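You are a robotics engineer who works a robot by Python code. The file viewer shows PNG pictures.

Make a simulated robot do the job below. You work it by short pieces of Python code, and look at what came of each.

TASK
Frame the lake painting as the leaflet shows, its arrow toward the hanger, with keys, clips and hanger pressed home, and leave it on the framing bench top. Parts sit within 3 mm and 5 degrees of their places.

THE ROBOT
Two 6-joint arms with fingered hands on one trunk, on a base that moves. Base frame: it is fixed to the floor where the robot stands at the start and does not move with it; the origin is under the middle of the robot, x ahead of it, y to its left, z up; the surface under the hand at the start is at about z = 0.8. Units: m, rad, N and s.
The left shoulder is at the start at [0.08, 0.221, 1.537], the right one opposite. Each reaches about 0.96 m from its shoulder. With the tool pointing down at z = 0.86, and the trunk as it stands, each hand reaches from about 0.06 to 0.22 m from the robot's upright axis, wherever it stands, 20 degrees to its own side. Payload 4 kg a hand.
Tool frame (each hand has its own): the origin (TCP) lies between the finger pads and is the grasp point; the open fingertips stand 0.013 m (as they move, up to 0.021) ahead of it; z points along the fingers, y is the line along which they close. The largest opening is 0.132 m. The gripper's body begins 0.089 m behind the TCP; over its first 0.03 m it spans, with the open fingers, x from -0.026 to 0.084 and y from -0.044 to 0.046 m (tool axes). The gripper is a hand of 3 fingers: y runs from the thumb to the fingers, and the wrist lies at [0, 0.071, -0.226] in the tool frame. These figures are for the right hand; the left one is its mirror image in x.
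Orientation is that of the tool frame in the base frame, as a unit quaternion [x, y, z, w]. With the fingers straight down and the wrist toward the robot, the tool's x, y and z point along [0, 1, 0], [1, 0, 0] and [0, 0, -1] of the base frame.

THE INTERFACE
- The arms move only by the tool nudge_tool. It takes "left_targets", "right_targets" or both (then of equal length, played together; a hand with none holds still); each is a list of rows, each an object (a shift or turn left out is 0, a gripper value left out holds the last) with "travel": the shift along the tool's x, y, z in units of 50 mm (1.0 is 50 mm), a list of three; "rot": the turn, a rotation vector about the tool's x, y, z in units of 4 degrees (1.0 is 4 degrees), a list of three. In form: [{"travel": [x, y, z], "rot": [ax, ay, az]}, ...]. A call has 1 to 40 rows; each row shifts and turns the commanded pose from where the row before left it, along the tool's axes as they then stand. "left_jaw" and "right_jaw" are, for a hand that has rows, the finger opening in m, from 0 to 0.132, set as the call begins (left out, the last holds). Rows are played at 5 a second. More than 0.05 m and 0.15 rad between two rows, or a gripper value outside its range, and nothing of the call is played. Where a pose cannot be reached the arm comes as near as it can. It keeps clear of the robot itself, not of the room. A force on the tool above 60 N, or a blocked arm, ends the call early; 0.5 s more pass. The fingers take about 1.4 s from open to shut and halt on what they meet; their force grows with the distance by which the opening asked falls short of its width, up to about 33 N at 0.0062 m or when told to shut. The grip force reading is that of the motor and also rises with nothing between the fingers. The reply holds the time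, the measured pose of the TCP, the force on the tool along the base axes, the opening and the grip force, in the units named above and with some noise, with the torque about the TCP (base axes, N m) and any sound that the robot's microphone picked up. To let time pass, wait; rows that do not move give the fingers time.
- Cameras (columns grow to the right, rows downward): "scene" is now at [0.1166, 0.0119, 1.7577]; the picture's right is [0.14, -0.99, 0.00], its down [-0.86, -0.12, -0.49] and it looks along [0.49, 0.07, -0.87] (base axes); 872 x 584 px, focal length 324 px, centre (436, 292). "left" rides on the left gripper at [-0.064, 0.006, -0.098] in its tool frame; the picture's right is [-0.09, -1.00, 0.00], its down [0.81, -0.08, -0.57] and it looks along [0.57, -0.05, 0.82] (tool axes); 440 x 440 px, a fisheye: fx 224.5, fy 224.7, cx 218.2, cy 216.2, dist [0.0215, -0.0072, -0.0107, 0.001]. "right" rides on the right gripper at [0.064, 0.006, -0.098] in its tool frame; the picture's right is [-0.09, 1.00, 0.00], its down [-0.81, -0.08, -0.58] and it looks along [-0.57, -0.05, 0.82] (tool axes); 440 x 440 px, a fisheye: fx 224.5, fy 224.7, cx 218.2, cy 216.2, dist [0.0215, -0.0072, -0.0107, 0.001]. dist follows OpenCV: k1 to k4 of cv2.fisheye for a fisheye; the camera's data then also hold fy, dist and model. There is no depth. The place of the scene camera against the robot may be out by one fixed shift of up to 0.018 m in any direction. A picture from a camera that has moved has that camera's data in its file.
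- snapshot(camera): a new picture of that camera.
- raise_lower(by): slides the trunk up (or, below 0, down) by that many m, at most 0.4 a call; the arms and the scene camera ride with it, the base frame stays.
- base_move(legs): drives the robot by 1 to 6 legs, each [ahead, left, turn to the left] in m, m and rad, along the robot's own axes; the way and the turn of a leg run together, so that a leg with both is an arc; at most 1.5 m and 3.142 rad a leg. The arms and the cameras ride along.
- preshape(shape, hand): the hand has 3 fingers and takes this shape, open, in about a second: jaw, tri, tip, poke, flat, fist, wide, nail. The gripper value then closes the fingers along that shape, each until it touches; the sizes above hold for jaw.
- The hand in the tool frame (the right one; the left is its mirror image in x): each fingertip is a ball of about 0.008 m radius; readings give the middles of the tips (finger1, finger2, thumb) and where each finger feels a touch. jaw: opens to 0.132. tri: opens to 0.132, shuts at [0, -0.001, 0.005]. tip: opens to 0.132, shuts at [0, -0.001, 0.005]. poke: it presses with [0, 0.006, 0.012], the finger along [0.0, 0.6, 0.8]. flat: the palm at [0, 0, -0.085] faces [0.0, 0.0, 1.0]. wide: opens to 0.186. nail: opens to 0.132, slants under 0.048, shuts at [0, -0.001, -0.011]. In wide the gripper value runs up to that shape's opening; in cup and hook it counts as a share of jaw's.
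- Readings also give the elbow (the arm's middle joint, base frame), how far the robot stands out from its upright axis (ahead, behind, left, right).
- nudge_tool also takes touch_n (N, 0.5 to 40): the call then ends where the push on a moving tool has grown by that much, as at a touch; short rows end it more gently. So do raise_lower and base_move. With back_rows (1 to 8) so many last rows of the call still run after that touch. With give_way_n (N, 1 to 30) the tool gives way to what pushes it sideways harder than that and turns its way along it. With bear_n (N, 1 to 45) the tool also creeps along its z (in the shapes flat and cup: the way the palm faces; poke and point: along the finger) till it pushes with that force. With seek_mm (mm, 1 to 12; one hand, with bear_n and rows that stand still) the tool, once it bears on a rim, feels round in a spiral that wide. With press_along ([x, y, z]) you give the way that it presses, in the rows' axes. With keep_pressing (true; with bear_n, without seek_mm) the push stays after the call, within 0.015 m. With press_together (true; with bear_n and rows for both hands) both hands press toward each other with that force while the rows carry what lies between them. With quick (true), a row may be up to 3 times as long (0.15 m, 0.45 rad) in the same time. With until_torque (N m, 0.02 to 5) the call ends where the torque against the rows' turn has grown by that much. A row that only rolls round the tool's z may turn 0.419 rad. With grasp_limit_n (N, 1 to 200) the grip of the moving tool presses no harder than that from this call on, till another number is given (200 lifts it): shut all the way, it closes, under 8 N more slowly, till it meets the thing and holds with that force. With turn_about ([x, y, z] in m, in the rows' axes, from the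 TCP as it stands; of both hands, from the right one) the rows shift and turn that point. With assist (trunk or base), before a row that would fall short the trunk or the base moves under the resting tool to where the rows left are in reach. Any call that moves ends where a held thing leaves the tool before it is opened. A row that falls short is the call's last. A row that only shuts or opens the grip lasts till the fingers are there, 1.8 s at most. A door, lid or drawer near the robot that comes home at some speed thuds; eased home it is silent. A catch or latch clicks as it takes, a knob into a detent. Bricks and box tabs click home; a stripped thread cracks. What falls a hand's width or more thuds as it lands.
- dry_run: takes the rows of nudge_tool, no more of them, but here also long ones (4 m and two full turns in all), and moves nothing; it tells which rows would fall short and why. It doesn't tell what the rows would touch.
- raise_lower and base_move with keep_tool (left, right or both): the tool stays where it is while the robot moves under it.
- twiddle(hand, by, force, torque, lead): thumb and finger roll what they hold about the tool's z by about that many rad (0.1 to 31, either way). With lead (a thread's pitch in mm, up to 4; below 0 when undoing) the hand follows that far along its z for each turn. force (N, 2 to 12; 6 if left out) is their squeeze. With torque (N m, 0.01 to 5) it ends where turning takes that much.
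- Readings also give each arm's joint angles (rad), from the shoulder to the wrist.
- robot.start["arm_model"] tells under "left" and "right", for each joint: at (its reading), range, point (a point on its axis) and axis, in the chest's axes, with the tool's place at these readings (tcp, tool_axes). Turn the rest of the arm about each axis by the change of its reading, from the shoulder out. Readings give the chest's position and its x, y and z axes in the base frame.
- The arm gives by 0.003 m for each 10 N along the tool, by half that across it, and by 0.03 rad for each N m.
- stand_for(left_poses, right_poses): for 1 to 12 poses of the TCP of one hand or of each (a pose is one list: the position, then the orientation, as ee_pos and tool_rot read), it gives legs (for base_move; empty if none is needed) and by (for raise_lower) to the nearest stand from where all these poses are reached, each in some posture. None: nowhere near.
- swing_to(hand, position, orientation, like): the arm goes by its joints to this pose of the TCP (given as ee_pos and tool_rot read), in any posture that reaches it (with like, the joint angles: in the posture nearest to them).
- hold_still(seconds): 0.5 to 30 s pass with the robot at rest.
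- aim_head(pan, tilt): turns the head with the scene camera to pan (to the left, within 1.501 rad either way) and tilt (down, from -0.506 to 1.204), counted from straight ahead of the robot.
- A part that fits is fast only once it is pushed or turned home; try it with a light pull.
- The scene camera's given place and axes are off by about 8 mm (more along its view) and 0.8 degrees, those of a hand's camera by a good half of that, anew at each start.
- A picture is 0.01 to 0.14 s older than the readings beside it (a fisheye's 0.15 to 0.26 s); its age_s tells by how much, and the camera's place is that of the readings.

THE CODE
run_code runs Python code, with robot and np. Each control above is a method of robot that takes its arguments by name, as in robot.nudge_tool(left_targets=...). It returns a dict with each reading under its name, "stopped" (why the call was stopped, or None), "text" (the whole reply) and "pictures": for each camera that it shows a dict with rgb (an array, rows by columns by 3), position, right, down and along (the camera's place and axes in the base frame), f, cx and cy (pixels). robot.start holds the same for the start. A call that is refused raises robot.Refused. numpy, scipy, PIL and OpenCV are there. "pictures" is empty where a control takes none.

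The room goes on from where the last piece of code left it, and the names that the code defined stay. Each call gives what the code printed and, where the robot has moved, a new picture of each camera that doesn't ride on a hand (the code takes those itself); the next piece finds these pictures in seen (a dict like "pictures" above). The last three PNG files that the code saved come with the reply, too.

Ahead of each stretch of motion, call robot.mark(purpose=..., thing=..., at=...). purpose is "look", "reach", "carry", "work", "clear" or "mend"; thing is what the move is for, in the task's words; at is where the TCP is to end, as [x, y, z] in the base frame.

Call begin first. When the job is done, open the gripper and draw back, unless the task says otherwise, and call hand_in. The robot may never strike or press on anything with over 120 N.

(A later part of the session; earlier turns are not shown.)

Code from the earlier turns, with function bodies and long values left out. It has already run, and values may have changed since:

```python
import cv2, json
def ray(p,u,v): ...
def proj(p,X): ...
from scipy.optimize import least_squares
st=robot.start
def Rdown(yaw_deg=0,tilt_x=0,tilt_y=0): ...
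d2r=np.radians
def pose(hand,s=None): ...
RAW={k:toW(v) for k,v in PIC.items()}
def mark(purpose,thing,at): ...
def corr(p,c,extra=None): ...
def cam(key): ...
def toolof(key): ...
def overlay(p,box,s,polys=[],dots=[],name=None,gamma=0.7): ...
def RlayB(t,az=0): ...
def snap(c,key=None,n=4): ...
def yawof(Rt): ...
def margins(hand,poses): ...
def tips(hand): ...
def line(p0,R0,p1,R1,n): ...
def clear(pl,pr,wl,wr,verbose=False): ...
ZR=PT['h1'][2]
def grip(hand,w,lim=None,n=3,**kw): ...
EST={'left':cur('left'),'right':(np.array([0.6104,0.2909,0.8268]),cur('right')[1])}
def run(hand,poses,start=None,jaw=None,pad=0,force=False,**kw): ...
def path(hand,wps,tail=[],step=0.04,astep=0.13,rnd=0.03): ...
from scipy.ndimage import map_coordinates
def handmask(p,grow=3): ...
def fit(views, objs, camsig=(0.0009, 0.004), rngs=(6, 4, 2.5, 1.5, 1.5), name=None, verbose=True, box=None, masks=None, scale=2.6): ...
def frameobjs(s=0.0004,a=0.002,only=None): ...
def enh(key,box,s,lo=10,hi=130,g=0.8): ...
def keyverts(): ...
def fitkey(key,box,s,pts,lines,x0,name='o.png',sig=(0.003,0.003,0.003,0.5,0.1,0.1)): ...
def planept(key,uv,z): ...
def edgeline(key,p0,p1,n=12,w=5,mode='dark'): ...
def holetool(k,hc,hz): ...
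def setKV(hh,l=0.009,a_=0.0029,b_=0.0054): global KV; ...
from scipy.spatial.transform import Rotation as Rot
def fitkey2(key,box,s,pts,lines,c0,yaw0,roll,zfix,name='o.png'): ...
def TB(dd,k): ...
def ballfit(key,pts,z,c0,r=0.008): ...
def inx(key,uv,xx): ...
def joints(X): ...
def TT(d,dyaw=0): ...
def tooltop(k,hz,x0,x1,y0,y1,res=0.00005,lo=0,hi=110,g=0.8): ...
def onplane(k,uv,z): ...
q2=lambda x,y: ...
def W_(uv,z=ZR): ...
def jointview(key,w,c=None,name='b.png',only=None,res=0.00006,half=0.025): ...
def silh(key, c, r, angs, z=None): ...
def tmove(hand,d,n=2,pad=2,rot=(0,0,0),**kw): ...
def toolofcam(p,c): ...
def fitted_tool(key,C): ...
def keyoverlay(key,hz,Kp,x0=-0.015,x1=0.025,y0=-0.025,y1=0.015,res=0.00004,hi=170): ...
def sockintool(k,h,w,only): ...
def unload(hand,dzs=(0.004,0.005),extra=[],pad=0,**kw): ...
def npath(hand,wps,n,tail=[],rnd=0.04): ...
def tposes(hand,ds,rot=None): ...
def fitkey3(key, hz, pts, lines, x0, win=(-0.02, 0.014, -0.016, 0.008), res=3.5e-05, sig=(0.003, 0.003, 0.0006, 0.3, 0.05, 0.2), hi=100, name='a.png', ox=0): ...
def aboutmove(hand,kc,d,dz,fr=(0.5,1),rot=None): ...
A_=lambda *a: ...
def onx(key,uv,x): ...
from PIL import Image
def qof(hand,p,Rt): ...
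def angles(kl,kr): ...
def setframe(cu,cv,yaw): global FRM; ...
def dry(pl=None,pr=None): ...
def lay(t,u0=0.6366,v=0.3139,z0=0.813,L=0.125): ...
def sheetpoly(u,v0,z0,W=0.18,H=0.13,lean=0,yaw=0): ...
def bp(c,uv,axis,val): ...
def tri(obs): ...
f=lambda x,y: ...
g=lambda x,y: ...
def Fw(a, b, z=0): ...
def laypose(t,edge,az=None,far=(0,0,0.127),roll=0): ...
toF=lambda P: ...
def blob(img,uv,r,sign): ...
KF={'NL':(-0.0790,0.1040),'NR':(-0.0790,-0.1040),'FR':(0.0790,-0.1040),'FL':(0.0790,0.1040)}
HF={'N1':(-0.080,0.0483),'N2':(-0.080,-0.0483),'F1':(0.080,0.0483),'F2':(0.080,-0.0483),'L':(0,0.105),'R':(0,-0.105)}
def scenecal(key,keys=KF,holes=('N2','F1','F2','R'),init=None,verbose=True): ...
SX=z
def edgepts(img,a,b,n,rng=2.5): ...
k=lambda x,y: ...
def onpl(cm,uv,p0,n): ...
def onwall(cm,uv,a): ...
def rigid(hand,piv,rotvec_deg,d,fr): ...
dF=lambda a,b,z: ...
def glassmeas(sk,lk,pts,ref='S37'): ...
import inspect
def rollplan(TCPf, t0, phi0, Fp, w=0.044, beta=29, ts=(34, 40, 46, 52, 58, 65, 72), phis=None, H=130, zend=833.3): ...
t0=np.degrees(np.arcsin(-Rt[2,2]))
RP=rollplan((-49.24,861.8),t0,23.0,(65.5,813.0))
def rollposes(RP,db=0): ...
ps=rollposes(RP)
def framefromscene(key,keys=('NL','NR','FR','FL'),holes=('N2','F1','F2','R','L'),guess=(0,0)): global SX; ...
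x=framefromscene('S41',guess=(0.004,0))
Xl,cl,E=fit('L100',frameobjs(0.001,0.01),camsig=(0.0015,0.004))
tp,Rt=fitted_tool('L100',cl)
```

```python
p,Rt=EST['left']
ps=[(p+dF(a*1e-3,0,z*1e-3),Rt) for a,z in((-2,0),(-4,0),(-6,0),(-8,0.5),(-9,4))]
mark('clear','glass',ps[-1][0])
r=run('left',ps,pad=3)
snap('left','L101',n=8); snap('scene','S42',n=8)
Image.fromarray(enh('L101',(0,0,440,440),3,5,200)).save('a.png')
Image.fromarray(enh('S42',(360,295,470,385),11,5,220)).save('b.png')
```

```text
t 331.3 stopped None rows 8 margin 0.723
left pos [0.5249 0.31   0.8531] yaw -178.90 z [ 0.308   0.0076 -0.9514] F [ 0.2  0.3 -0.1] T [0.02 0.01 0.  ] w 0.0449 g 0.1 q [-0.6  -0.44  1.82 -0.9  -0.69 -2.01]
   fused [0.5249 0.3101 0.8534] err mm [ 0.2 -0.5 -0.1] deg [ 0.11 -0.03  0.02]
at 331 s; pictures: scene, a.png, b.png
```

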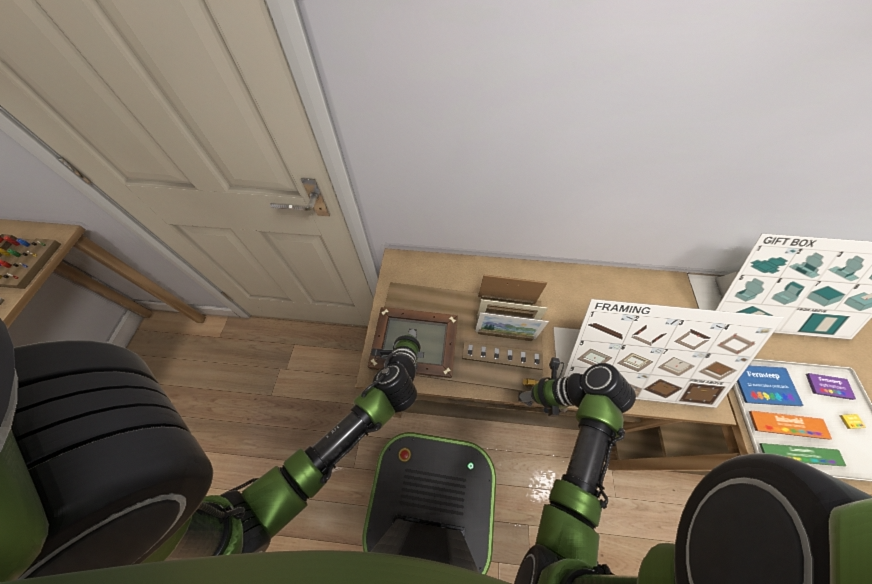

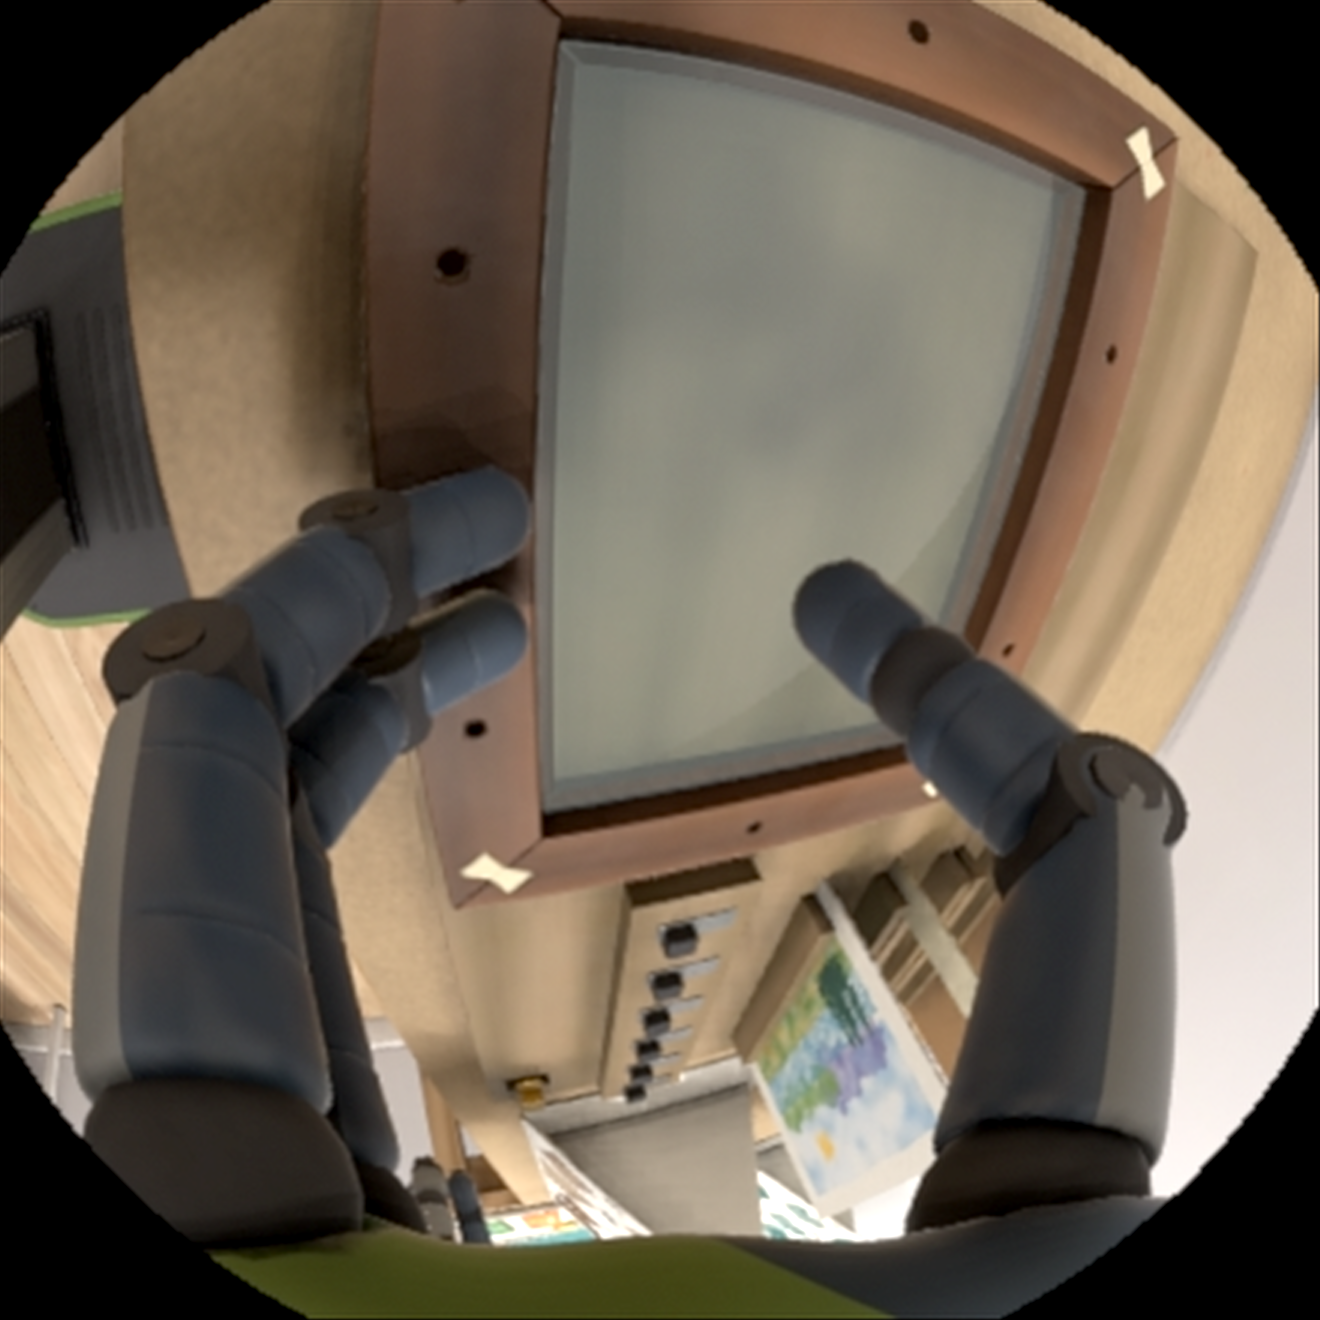

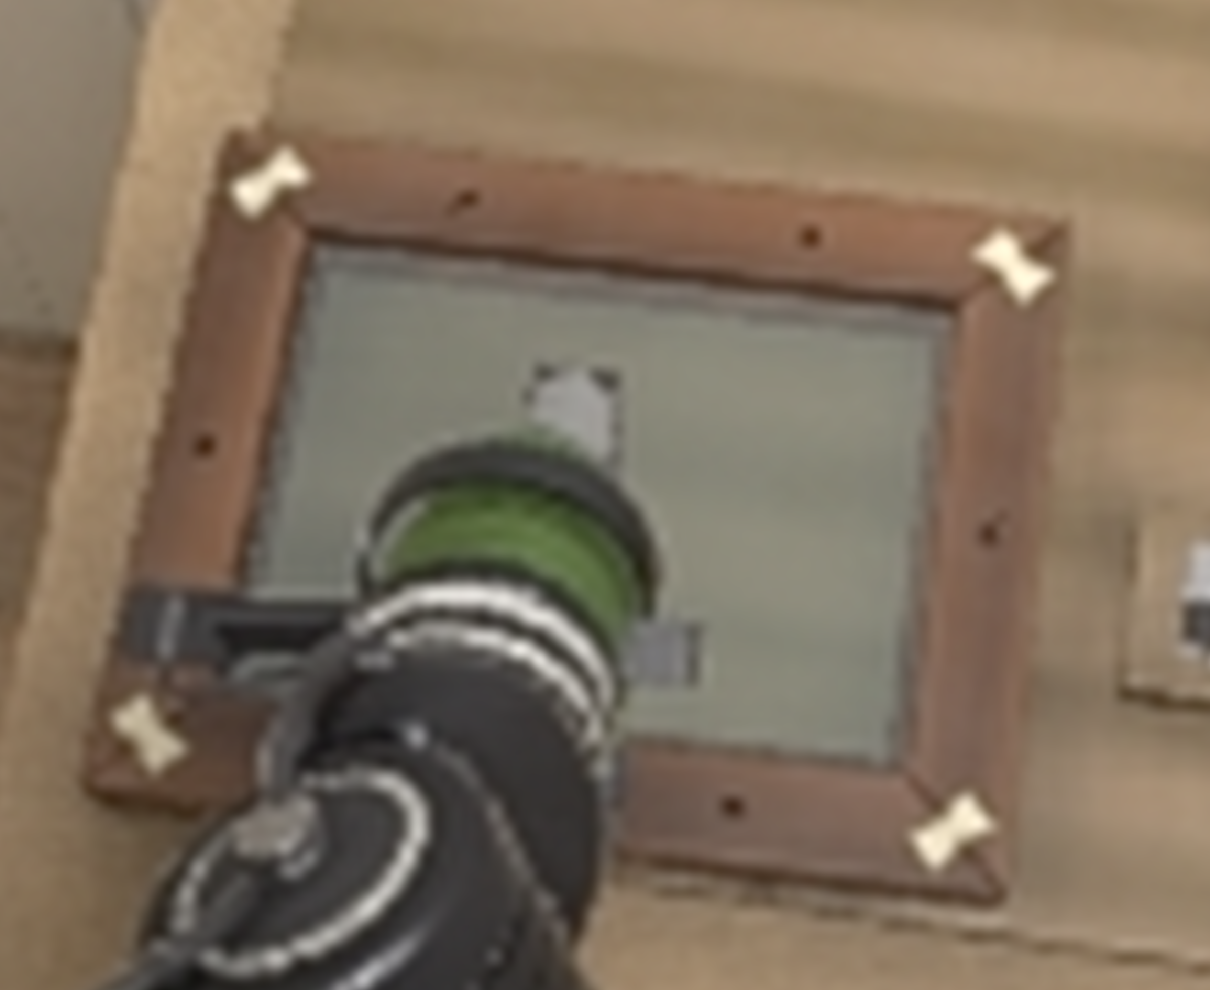

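```python
Xl,cl,E=fit('L101',frameobjs(0.0003,0.003),camsig=(0.0015,0.004),verbose=False); c=cl['L101']
def onwallb(cm,uv,b):
    n=dF(0,1,0); P=onpl(cm,uv,Fw(0,b,0),n); return np.r_[toF(P),P[2]]
print('glass corners',onwallb(c,(561/3,40/3),0.0905),onwallb(c,(545/3,812/3),-0.0905),onwall(c,(1083/3,188/3),0.0655))
def topick(u,v=0.0496,z=0.9338):
    p,Rt=EST['left']; g=np.array([u,v,z]); R0=Rdown(-179.9)
    wp=[(p+np.array([0.012,-0.008,0.035]),RlayB(76)),(np.array([u-0.012,0.185,0.968]),R0),(np.array([u,v+0.02,0.968]),R0),(g+[0,0,0.02],R0)]
    ps=path('left',wp,tail=[(g,R0,3)],rnd=0.025)
    return ps,g
ps,g=topick(0.6748)
for a,R_ in ps: print(a.round(3))
clear(ps[:-4],[EST['right']]*len(ps),0.014,0.028); print(margins('left',ps),dry(ps))
```

```text
glass corners [-0.0628  0.0905  0.8082] [-0.063  -0.0905  0.8151] [0.0655 0.0895 0.8141]
[0.538 0.301 0.885]
[0.56  0.28  0.903]
[0.585 0.258 0.919]
[0.609 0.235 0.934]
[0.634 0.212 0.95 ]
[0.656 0.188 0.964]
[0.666 0.155 0.968]
[0.67  0.118 0.968]
[0.674 0.082 0.968]
[0.675 0.05  0.954]
[0.675 0.05  0.947]
[0.675 0.05  0.94 ]
[0.675 0.05  0.934]
clear: arms 0.120 sheetsL 0.014 sheetsR 0.095 leaflet 0.071 lowL 0.869 lowR 0.850
(0.409, 0.3) every row is in reach
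at 331 s; pictures: scene
```

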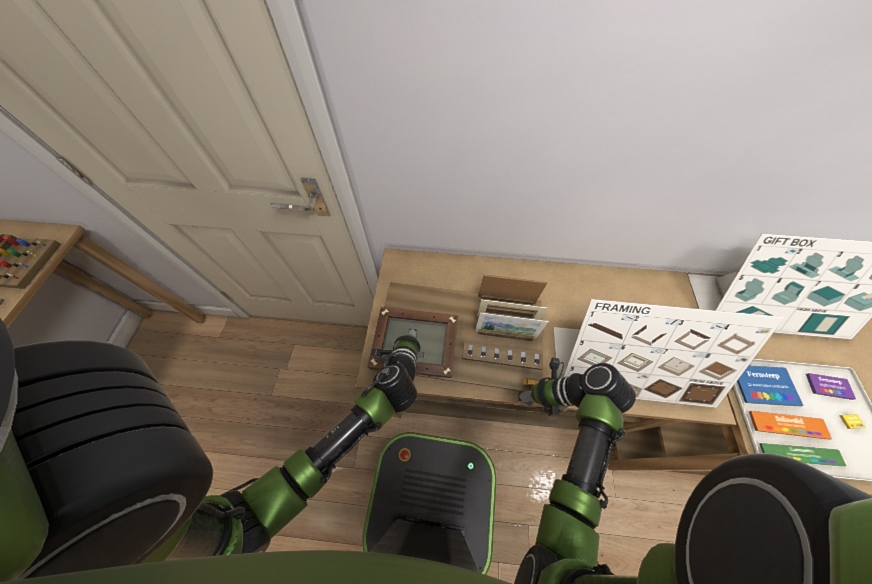

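```python
mark('reach','mat',g)
r=run('left',ps,jaw=0.014,pad=3)
snap('left','L102',n=6); snap('scene','S43',n=8)
Image.fromarray(enh('L102',(0,0,440,440),3,5,200)).save('a.png')
print(toolof('L102')[0])
```

```text
t 334.6 stopped None rows 16 margin 0.409
left pos [0.675  0.0481 0.9315] yaw -179.79 z [-0.0013  0.0015 -1.    ] F [ 0.4 -0.9  0.2] T [0.02 0.02 0.  ] w 0.0137 g 0.0 q [-0.77  0.44  1.18 -0.52 -1.14 -2.26]
   fused [0.676  0.0492 0.9321] err mm [ 1.2 -0.4 -1.7] deg [0.14 0.08 0.17]
[0.6769 0.0504 0.9328]
at 335 s; pictures: scene, a.png
```

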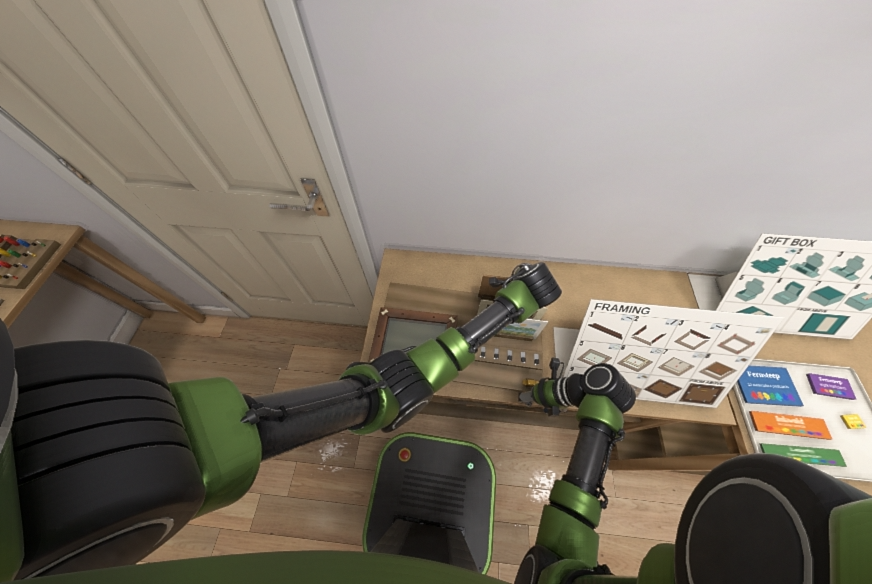

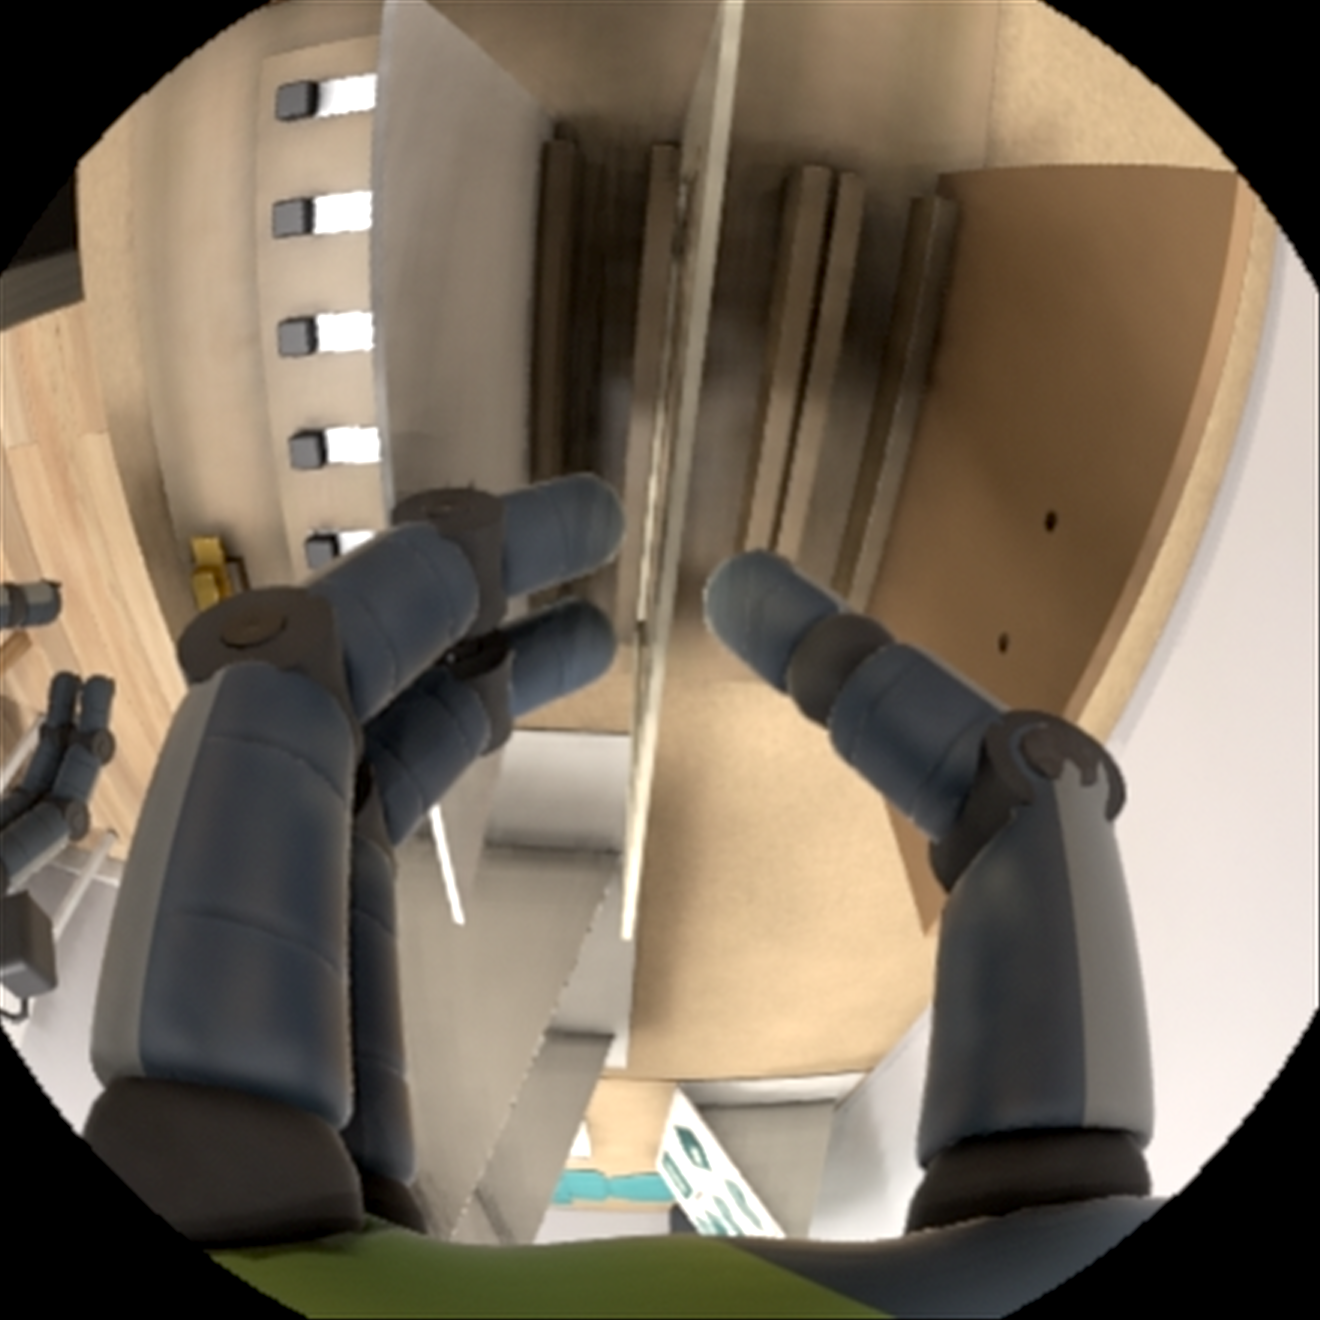

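```python
r=grip('left',0.0,lim=25,n=4)
assert r['left_finger_force']>20 and all(t is not None for t in st['left_touch'])
p,Rt=EST['left']
mark('carry','mat',Fw(-0.049,-0.002,0.865))
ps=line(p,Rt,p+[0,0,0.012],Rt,2)+line(p+[0,0,0.012],Rt,p+[0,0.004,0.036],Rt,2)
r=run('left',ps,pad=3)
snap('left','L103',n=4)
Image.fromarray(enh('L103',(0,0,440,440),3,5,200)).save('a.png')
```

```text
t 336.0 stopped None
  | left_touch: [[-0.0124, 0.0021, 0.0047], [0.0118, 0.0026, 0.005], [-0.0001, -0.0006, 0.0033]]
left pos [0.675  0.048  0.9313] yaw -179.79 z [-0.0028  0.0002 -1.    ] F [-0.6  1.1 -0.7] T [-0.06  0.05  0.  ] w 0.0 g 24.9 q [-0.77  0.44  1.18 -0.52 -1.14 -2.26]
   tips [[-0.0119, 0.0071, 0.0044], [0.0117, 0.0073, 0.0044], [0.0001, -0.0062, 0.0038]]
t 337.5 stopped None rows 7 margin 0.419
  | left_touch: [[-0.0116, 0.0021, 0.0042], [0.0106, 0.0021, 0.0047], [-0.0004, -0.0004, 0.0032]]
left pos [0.6757 0.0519 0.9672] yaw -179.79 z [-0.0013  0.0015 -1.    ] F [-0.2 -0.2 -0.2] T [-0.03  0.04 -0.04] w 0.0 g 25.0 q [-0.76  0.43  1.3  -0.49 -1.23 -2.33]
   fused [0.677  0.053  0.9673] err mm [ 1.4 -0.3 -1.4] deg [ 0.02 -0.01 -0.04]
at 338 s; pictures: scene, a.png
```

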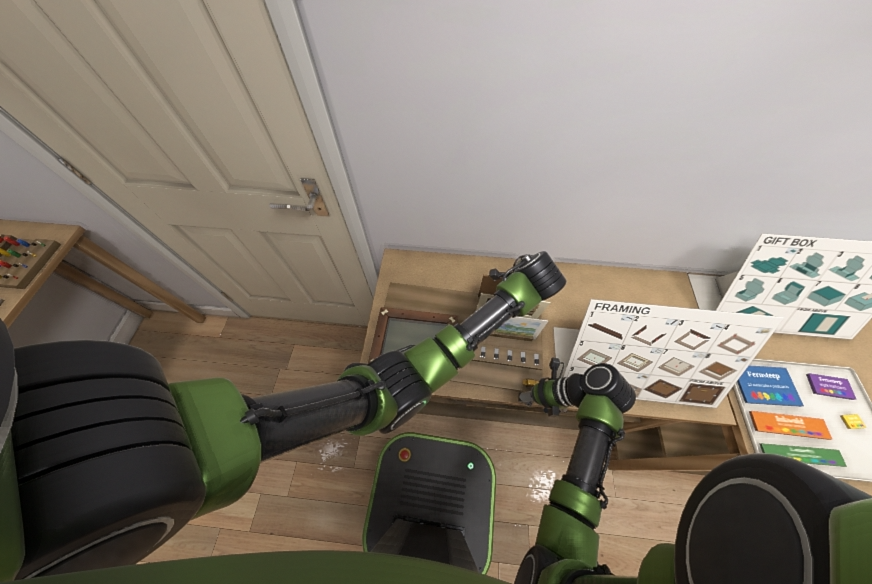

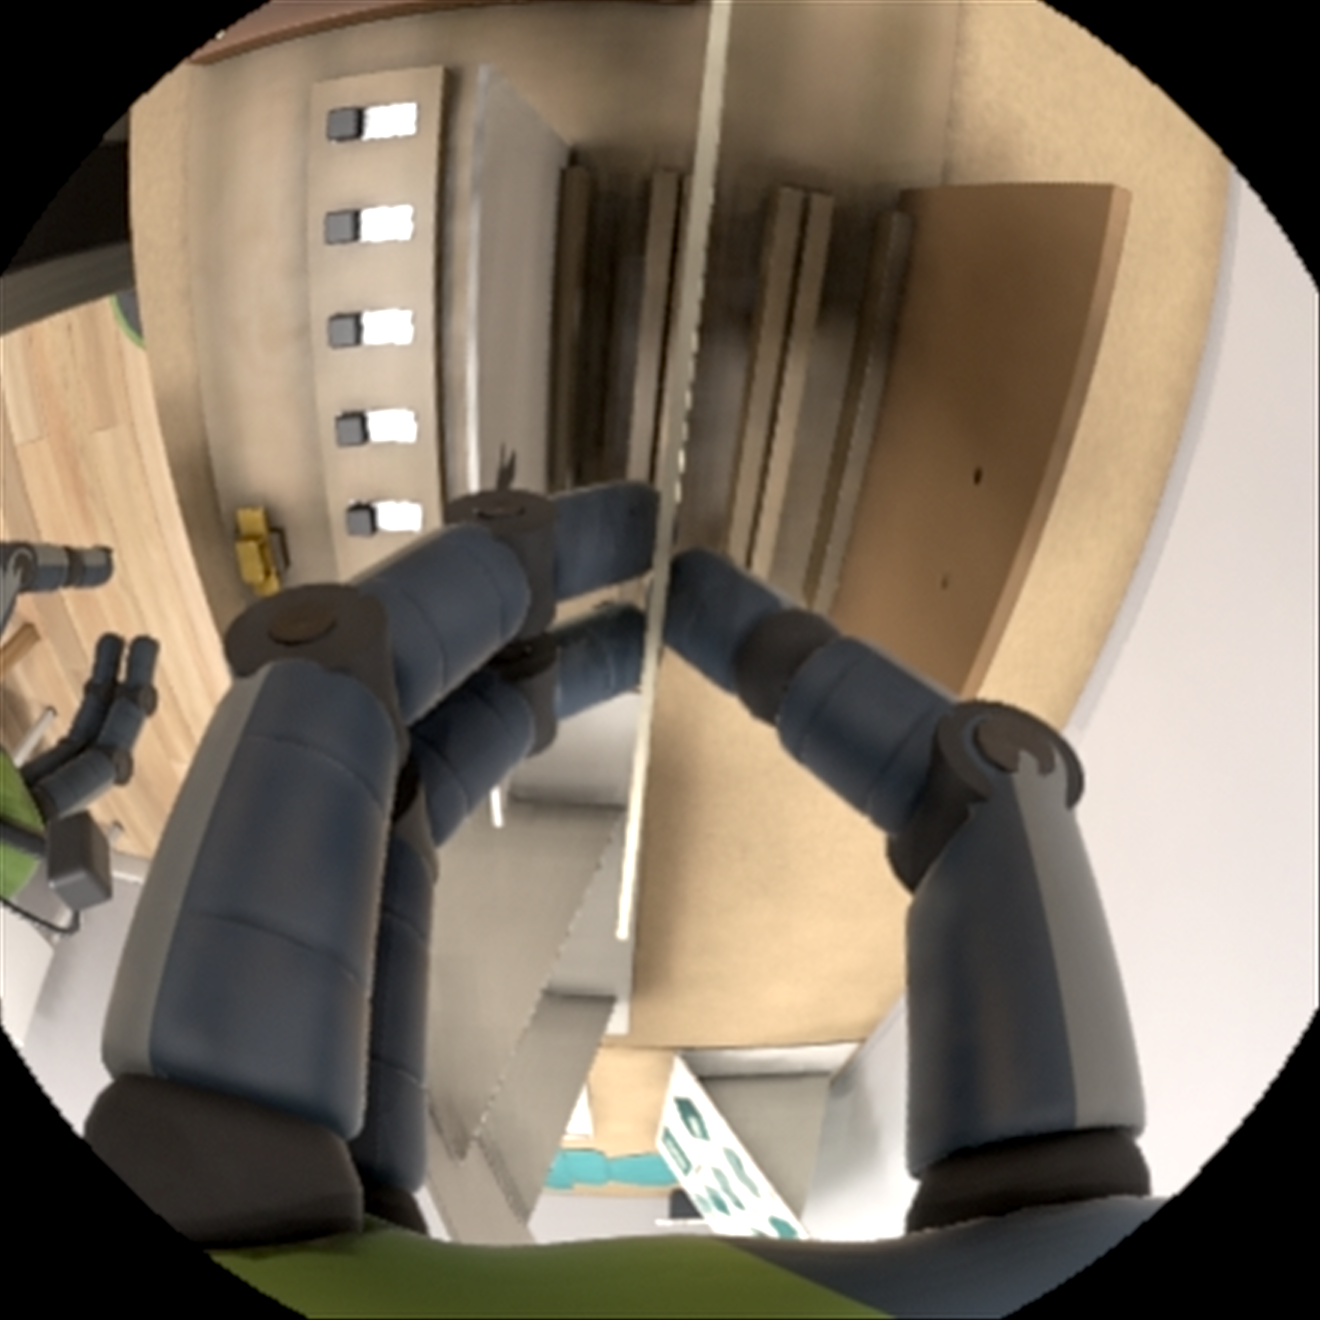

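```python
def tolay(a=-0.052,b=-0.0035,z=0.8825,t=26.8,daz=0.4):
    p,Rt=EST['left']; RH=RlayB(t,FRM[2]+daz); H=Fw(a,b,z)
    um=min(p[0]-0.004,0.712)
    wp=[(np.array([p[0],0.20,0.968]),Rdown(-179.8)),(np.array([um-0.004,0.255,0.968]),RlayB(86)),(np.array([min(0.615,0.5*(um+H[0])),0.306,0.95]),RlayB(58,0.8)),(H+[0.002,0,0.013],RH)]
    ps=path('left',wp,tail=[(H,RH,2)],step=0.035,astep=0.08,rnd=0.02)
    low=min((a_+R_@np.array([x,-0.004,0.127]))[2] for a_,R_ in ps[:-2] for x in(-0.091,0.091)); print('lowest far edge on the way',low,margins('left',ps))
    return ps
ps=tolay()
for a,R_ in ps[3:9]: print(a.round(3),(a+R_@np.array([0.092,-0.006,0.127])).round(3))
r=run('left',ps,pad=4)
snap('left','L104',n=8); snap('scene','S44',n=10)
Image.fromarray(enh('L104',(0,0,300,300),4,5,220)).save('a.png')
Image.fromarray(enh('S44',(360,295,470,385),11,5,240)).save('b.png')
```

```text
lowest far edge on the way 0.8392602562176732 (0.325, 0.26)
[0.676 0.191 0.968] [0.682 0.099 0.841]
[0.672 0.225 0.968] [0.683 0.133 0.841]
[0.666 0.254 0.967] [0.682 0.162 0.841]
[0.655 0.264 0.965] [0.681 0.172 0.84 ]
[0.644 0.272 0.962] [0.68  0.181 0.84 ]
[0.632 0.281 0.959] [0.678 0.189 0.84 ]
t 342.6 stopped None rows 25 margin 0.325
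  | left_touch: [[-0.0121, 0.0018, 0.0048], [0.0117, 0.0011, 0.0041], [0.0002, -0.0004, 0.0042]]
left pos [0.5209 0.3106 0.8809] yaw -178.24 z [ 0.892   0.0224 -0.4515] F [-0.3  0.   0. ] T [0.02 0.04 0.04] w 0.0 g 25.1 q [-1.03 -0.43  1.4  -2.06 -1.31 -0.84]
   fused [0.5217 0.3115 0.8813] err mm [-0.9  1.5 -1.2] deg [-0.12  0.08 -0.06]
at 343 s; pictures: scene, a.png, b.png
```

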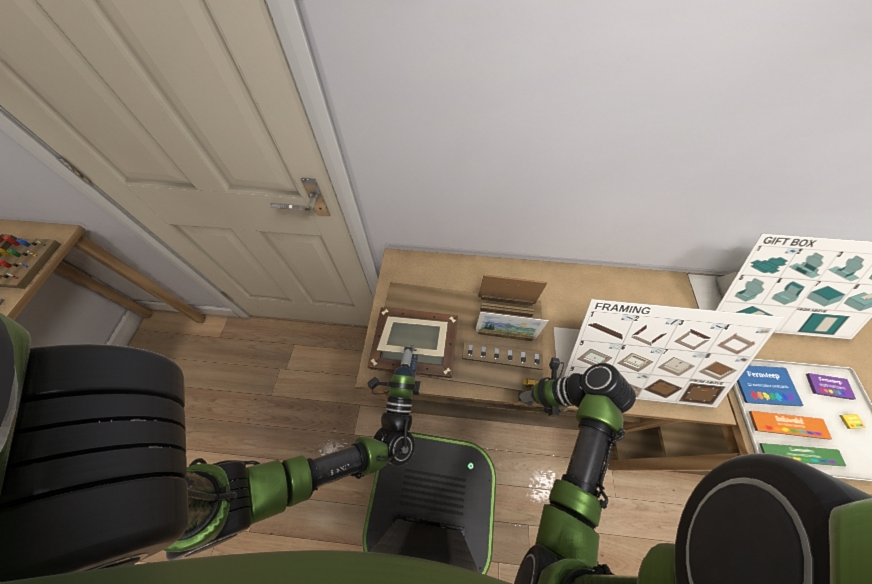

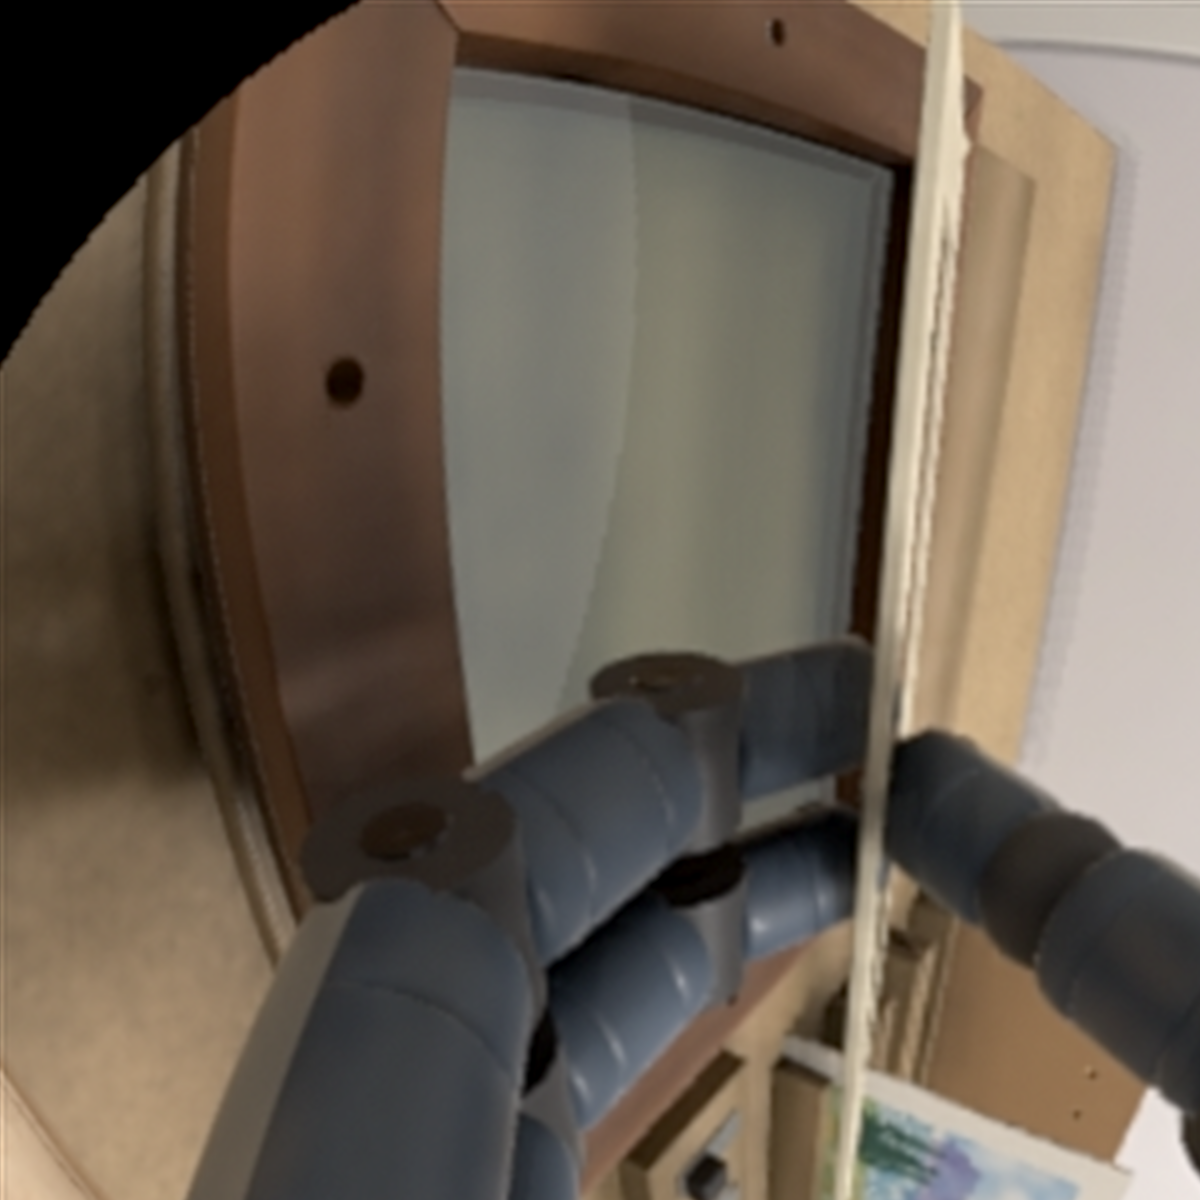

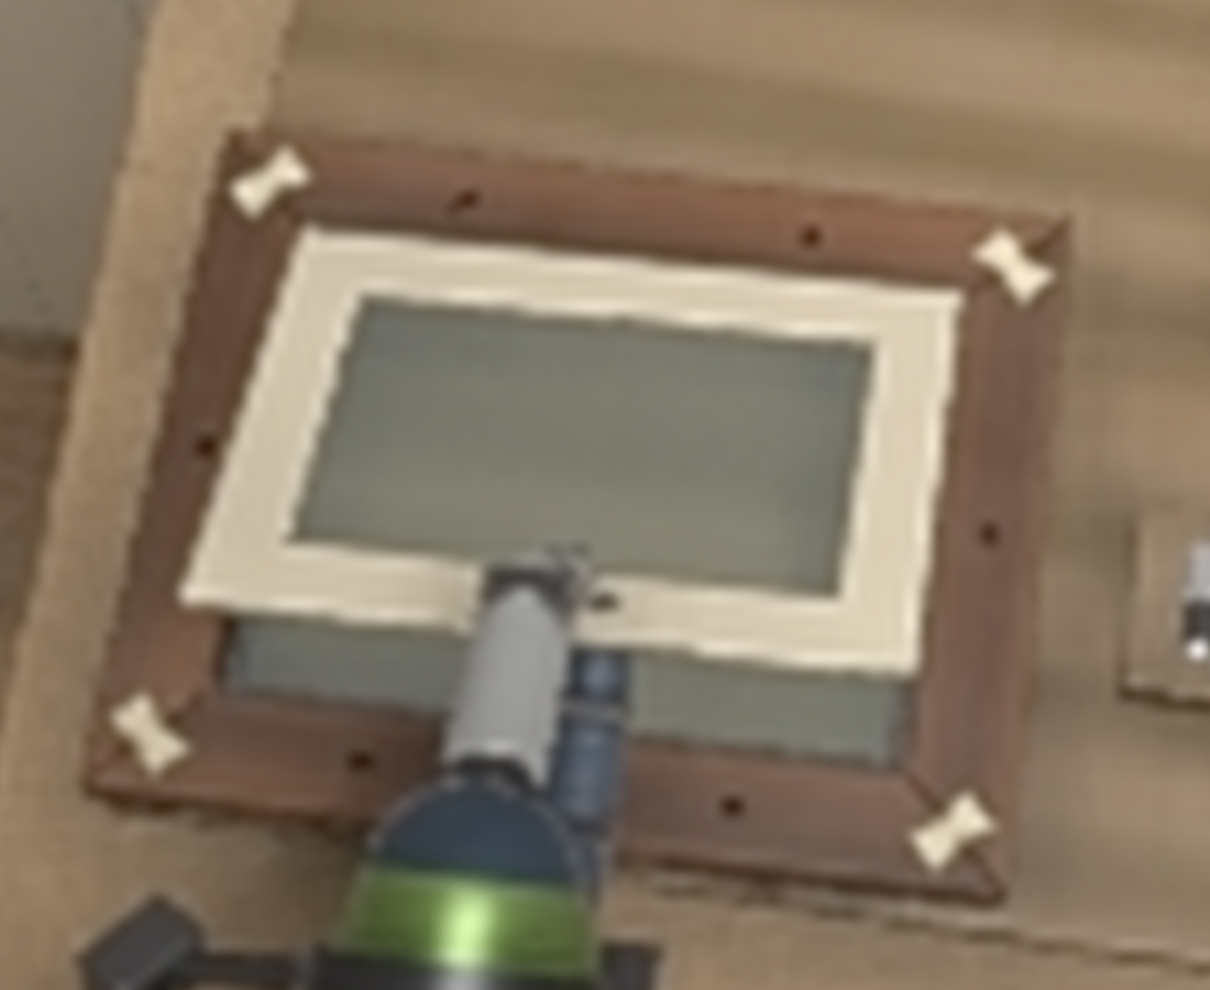

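```python
def bandedges(lk,rows,x0=205,x1=250,thr=None):
    g=RAW[lk]['rgb'].astype(float).mean(2); out=[]
    for y in rows:
        xs=np.arange(x0,x1,0.1); pr_=map_coordinates(g,[np.full_like(xs,y),xs],order=3); G=pr_[10:]-pr_[:-10]; out.append((y,xs[5+G.argmax()],xs[5+G.argmin()]))
    return np.array(out)
def sheetplane(lk,lo,hi,th,znear=-5,zfar=125):
    # lo: pixels on lower (finger side) boundary, hi: on the upper boundary; camera above the plane => lo is near edge, hi far edge
    tp,Rt=toolof(lk); c=cam(lk); o=Rt.T@(c['position']-tp)*1e3
    def hit(uv,z): d=Rt.T@ray(c,*uv); return o+d*(z-o[2])/d[2]
    A=np.array([hit(uv,znear)-[0,th/2,0] for uv in lo]+[hit(uv,zfar)+[0,th/2,0] for uv in hi])
    co=np.linalg.lstsq(np.c_[np.ones(len(A)),A[:,0],A[:,2]],A[:,1],rcond=None)[0]
    print('plane in tool: y=%.2f + %.4f x + %.4f z'%tuple(co),'res',(A[:,1]-np.c_[np.ones(len(A)),A[:,0],A[:,2]]@co).round(2)); return co
def sheetmeas(sk,lk,co,th=2,inner=None,chan=None):
    sc,z=scenecal(sk,holes=('N1','N2','F1','F2','R'),verbose=False)
    Xl,cl,E=fit(lk,frameobjs(0.00001,0.00001,only=('R2','R3','R4')),camsig=(0.002,0.006),verbose=False)
    tp,Rt=fitted_tool(lk,cl); n=Rt@np.array([co[1],-1,co[2]]); n/=np.linalg.norm(n); p0=tp+Rt@np.array([0,co[0]*1e-3,0])
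    print('tool(F)',(toF(tp)*1e3).round(2),round(tp[2],4),'t %.2f'%np.degrees(np.arcsin(-Rt[2,2])),'yaw rel',round((yawof(np.c_[Rt[:,2],-Rt[:,0],Rt[:,1]])-90-FRM[2]+180)%360-180,2),'tilt',np.degrees(np.arccos(n[2])).round(2),'n_b',np.degrees(n@dF(0,1,0)).round(2))
    A=RAW[sk]['rgb'].astype(float); g=(A.mean(2) if chan is None else A@np.array(chan))
    a0,b0=toF(tp)+[0,0.001]
    def P3(a,b): 
        q=Fw(a0+a,b0+b,0); q[2]=(p0@n-q@n)/n[2]; return proj(sc,q)
    S={'left':((0.098,0.0905),(0.003,0.0905)),'right':((0.108,-0.0905),(0.003,-0.0905)),'far':((0.116,0.08),(0.116,-0.08)),'nearL':((-0.005,0.08),(-0.005,0.035)),'nearR':((-0.005,-0.03),(-0.005,-0.08))}
    if inner: S.update({'wl':((0.09,inner),(0.025,inner)),'wr':((0.09,-inner),(0.025,-inner))})
    res={}; U_=[]
    for e,(a,b) in S.items():
        U=edgepts(g,P3(*a),P3(*b),12 if e in('far','left','right') else 6,2.2); U_.append(U)
        P=np.array([onpl(sc,uv,p0,n) for uv in U]); F=toF(P)*1e3; i=1 if e[0] in 'fn' else 0
        cf=np.polyfit(F[:,i],F[:,1-i],1); res[e]=(F.mean(0),P[:,2].mean(),cf)
        print(e,'mean',F.mean(0).round(2),'z',(P[:,2].mean()*1e3).round(1),'yaw',(np.degrees(cf[0])*(1 if i==0 else -1)).round(2),'sd',np.std(F[:,1-i]-np.polyval(cf,F[:,i])).round(2))
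    l,r_=res['left'][0][1]-0.11*th,res['right'][0][1]
    print('centre b %.2f  W %.1f'%((l+r_)/2,l-r_),'near yaw %.2f'%-np.degrees((res['nearL'][0][0]-res['nearR'][0][0])/(res['nearL'][0][1]-res['nearR'][0][1])))
    Image.fromarray(overlay(sc,(360,295,470,385),10,polys=[proj(sc,np.array([Fw(a,b,ZR) for a,b in[(0.0663,0.0913),(0.0663,-0.0913),(-0.0663,-0.0913),(-0.0663,0.0913)]]))],dots=U_)).save('c.png')
    return tp,Rt,p0,n,res
Bd=bandedges('L104',[20,30,45,60,80,100,120,140,160],215,248); print(Bd.round(2))
co=sheetplane('L104',[(x,y) for y,x,_ in Bd]+[(845/4,1020/4)],[(x,y) for y,_,x in Bd[3:]],2.0)
x=framefromscene('S44'); 
tp,Rt,p0,nrm,res=sheetmeas('S44','L104',co,inner=0.0725)
```

```text
[[ 20.  231.3 240.5]
 [ 30.  230.4 240.6]
 [ 45.  229.  240.6]
 [ 60.  227.4 239.6]
 [ 80.  225.6 233.4]
 [100.  224.1 235.5]
 [120.  222.3 233.5]
 [140.  221.1 227.5]
 [160.  219.  229.6]]
plane in tool: y=0.74 + -0.0123 x + -0.0867 z res [-0.04 -0.04 -0.03  0.07  0.09  0.    0.04 -0.16  0.01  0.06 -1.3   2.51 -1.19 -1.21  2.66 -1.47]
S44 frame [0.5744 0.3144] yaw 1.25 skew -0.07 rms 0.38
tool(F) [-53.56   0.27] 0.8819 t 26.85 yaw rel 0.27 tilt 21.9 n_b -0.13
left mean [-4.81 89.67] z 861.7 yaw 0.07 sd 0.04
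right mean [  0.41 -90.69] z 859.2 yaw 0.06 sd 0.33
far mean [62.86  1.04] z 834.3 yaw 1.31 sd 0.33
nearL mean [-61.95  58.25] z 884.6 yaw 1.03 sd 0.38
nearR mean [-59.22 -53.78] z 883.2 yaw 0.29 sd 0.56
wl mean [ 2.43 69.32] z 858.7 yaw -0.02 sd 0.07
wr mean [  3.47 -70.13] z 858.0 yaw -0.24 sd 0.23
centre b -0.62  W 180.1 near yaw 1.40
at 343 s; pictures: c.png
```

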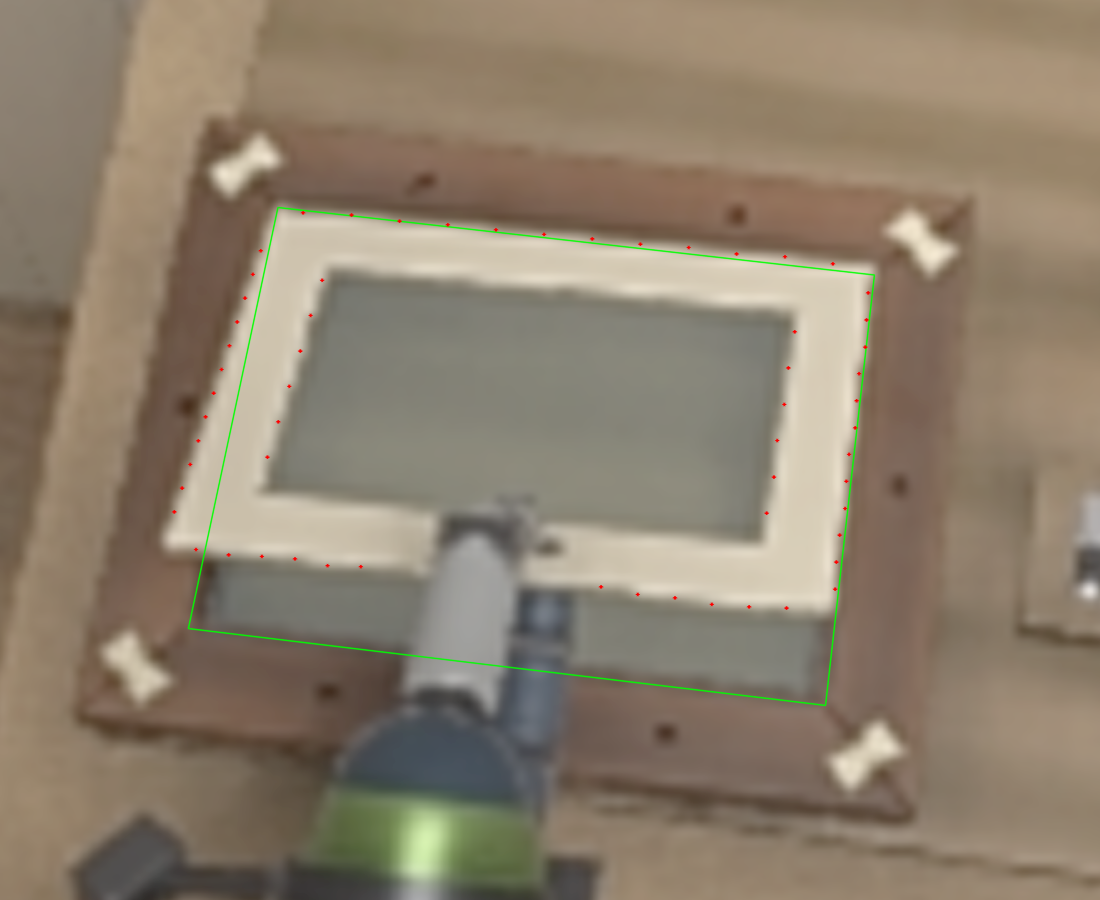

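```python
def bandmask(lk):
    m=handmask(cam(lk)).astype(np.uint8); cv2.fillPoly(m,[np.array([[227,0],[248,0],[244,60],[234,160],[222,300],[204,300],[214,160],[223,60]],np.int32)],1); return m>0
src=inspect.getsource(sheetmeas).replace("camsig=(0.002,0.006),verbose=False)","camsig=(0.0015,0.004),verbose=True,masks={lk:bandmask(lk)})")
exec(src)
co=sheetplane('L104',[(x,y) for y,x,_ in Bd]+[(845/4,1020/4)],[(Bd[i,2],Bd[i,0]) for i in(3,5,6,8)],2.0)
tp,Rt,p0,nrm,res=sheetmeas('S44','L104',co,inner=0.07)
for k_ in('L98','L104'): print(k_,'roll of tool x (deg, + = right side high)',np.degrees(toolof(k_)[1][2,0]).round(2))
print(np.degrees(pose('left')[1][2,0]))
print('glass plane in tool'); _=sheetplane('L98',[(x/4-2.3,y/4) for x,y in[(968,10),(938,250),(897,640),(855,1020)]],[(x/4+1.1,y/4) for x,y in[(938,250),(897,640)]],2.0)
```

```text
plane in tool: y=0.68 + -0.0126 x + -0.0966 z res [-0.05 -0.05 -0.03  0.06  0.08  0.    0.04 -0.15  0.02  0.08 -0.03  0.1   0.08 -0.16]
 cam L104 d mm [ 0.43  3.86 -1.72] deg [-0.04  0.19  0.01]
  R2 [0.4946 0.3129 0.8238] yaw 181.22  n 69 mad 0.16
  R3 [0.5723 0.4196 0.8238] yaw 91.22  n 45 mad 0.07
  R4 [0.6545 0.3163 0.8238] yaw 1.22  n 0 mad -1.00
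tool(F) [-51.62   2.73] 0.8797 t 27.13 yaw rel 0.41 tilt 21.63 n_b 1.01
left mean [-3.29 90.52] z 858.1 yaw -0.07 sd 0.04
right mean [  2.29 -90.54] z 859.4 yaw -0.03 sd 0.19
far mean [63.2  3.3] z 833.5 yaw 0.62 sd 0.37
nearL mean [-60.87  60.56] z 881.5 yaw 0.22 sd 0.28
nearR mean [-59.17 -51.41] z 883.0 yaw -0.31 sd 0.45
wl mean [ 4.41 69.55] z 855.5 yaw -0.03 sd 0.09
wr mean [  5.19 -70.03] z 857.8 yaw -0.25 sd 0.12
centre b -0.12  W 180.8 near yaw 0.87
L98 roll of tool x (deg, + = right side high) -0.07
L104 roll of tool x (deg, + = right side high) 0.11
0.1289706399984169
glass plane in tool
plane in tool: y=0.09 + 0.0029 x + -0.0591 z res [-0.28  0.04 -0.04  0.28  0.32 -0.32]
at 343 s; pictures: c.png
```

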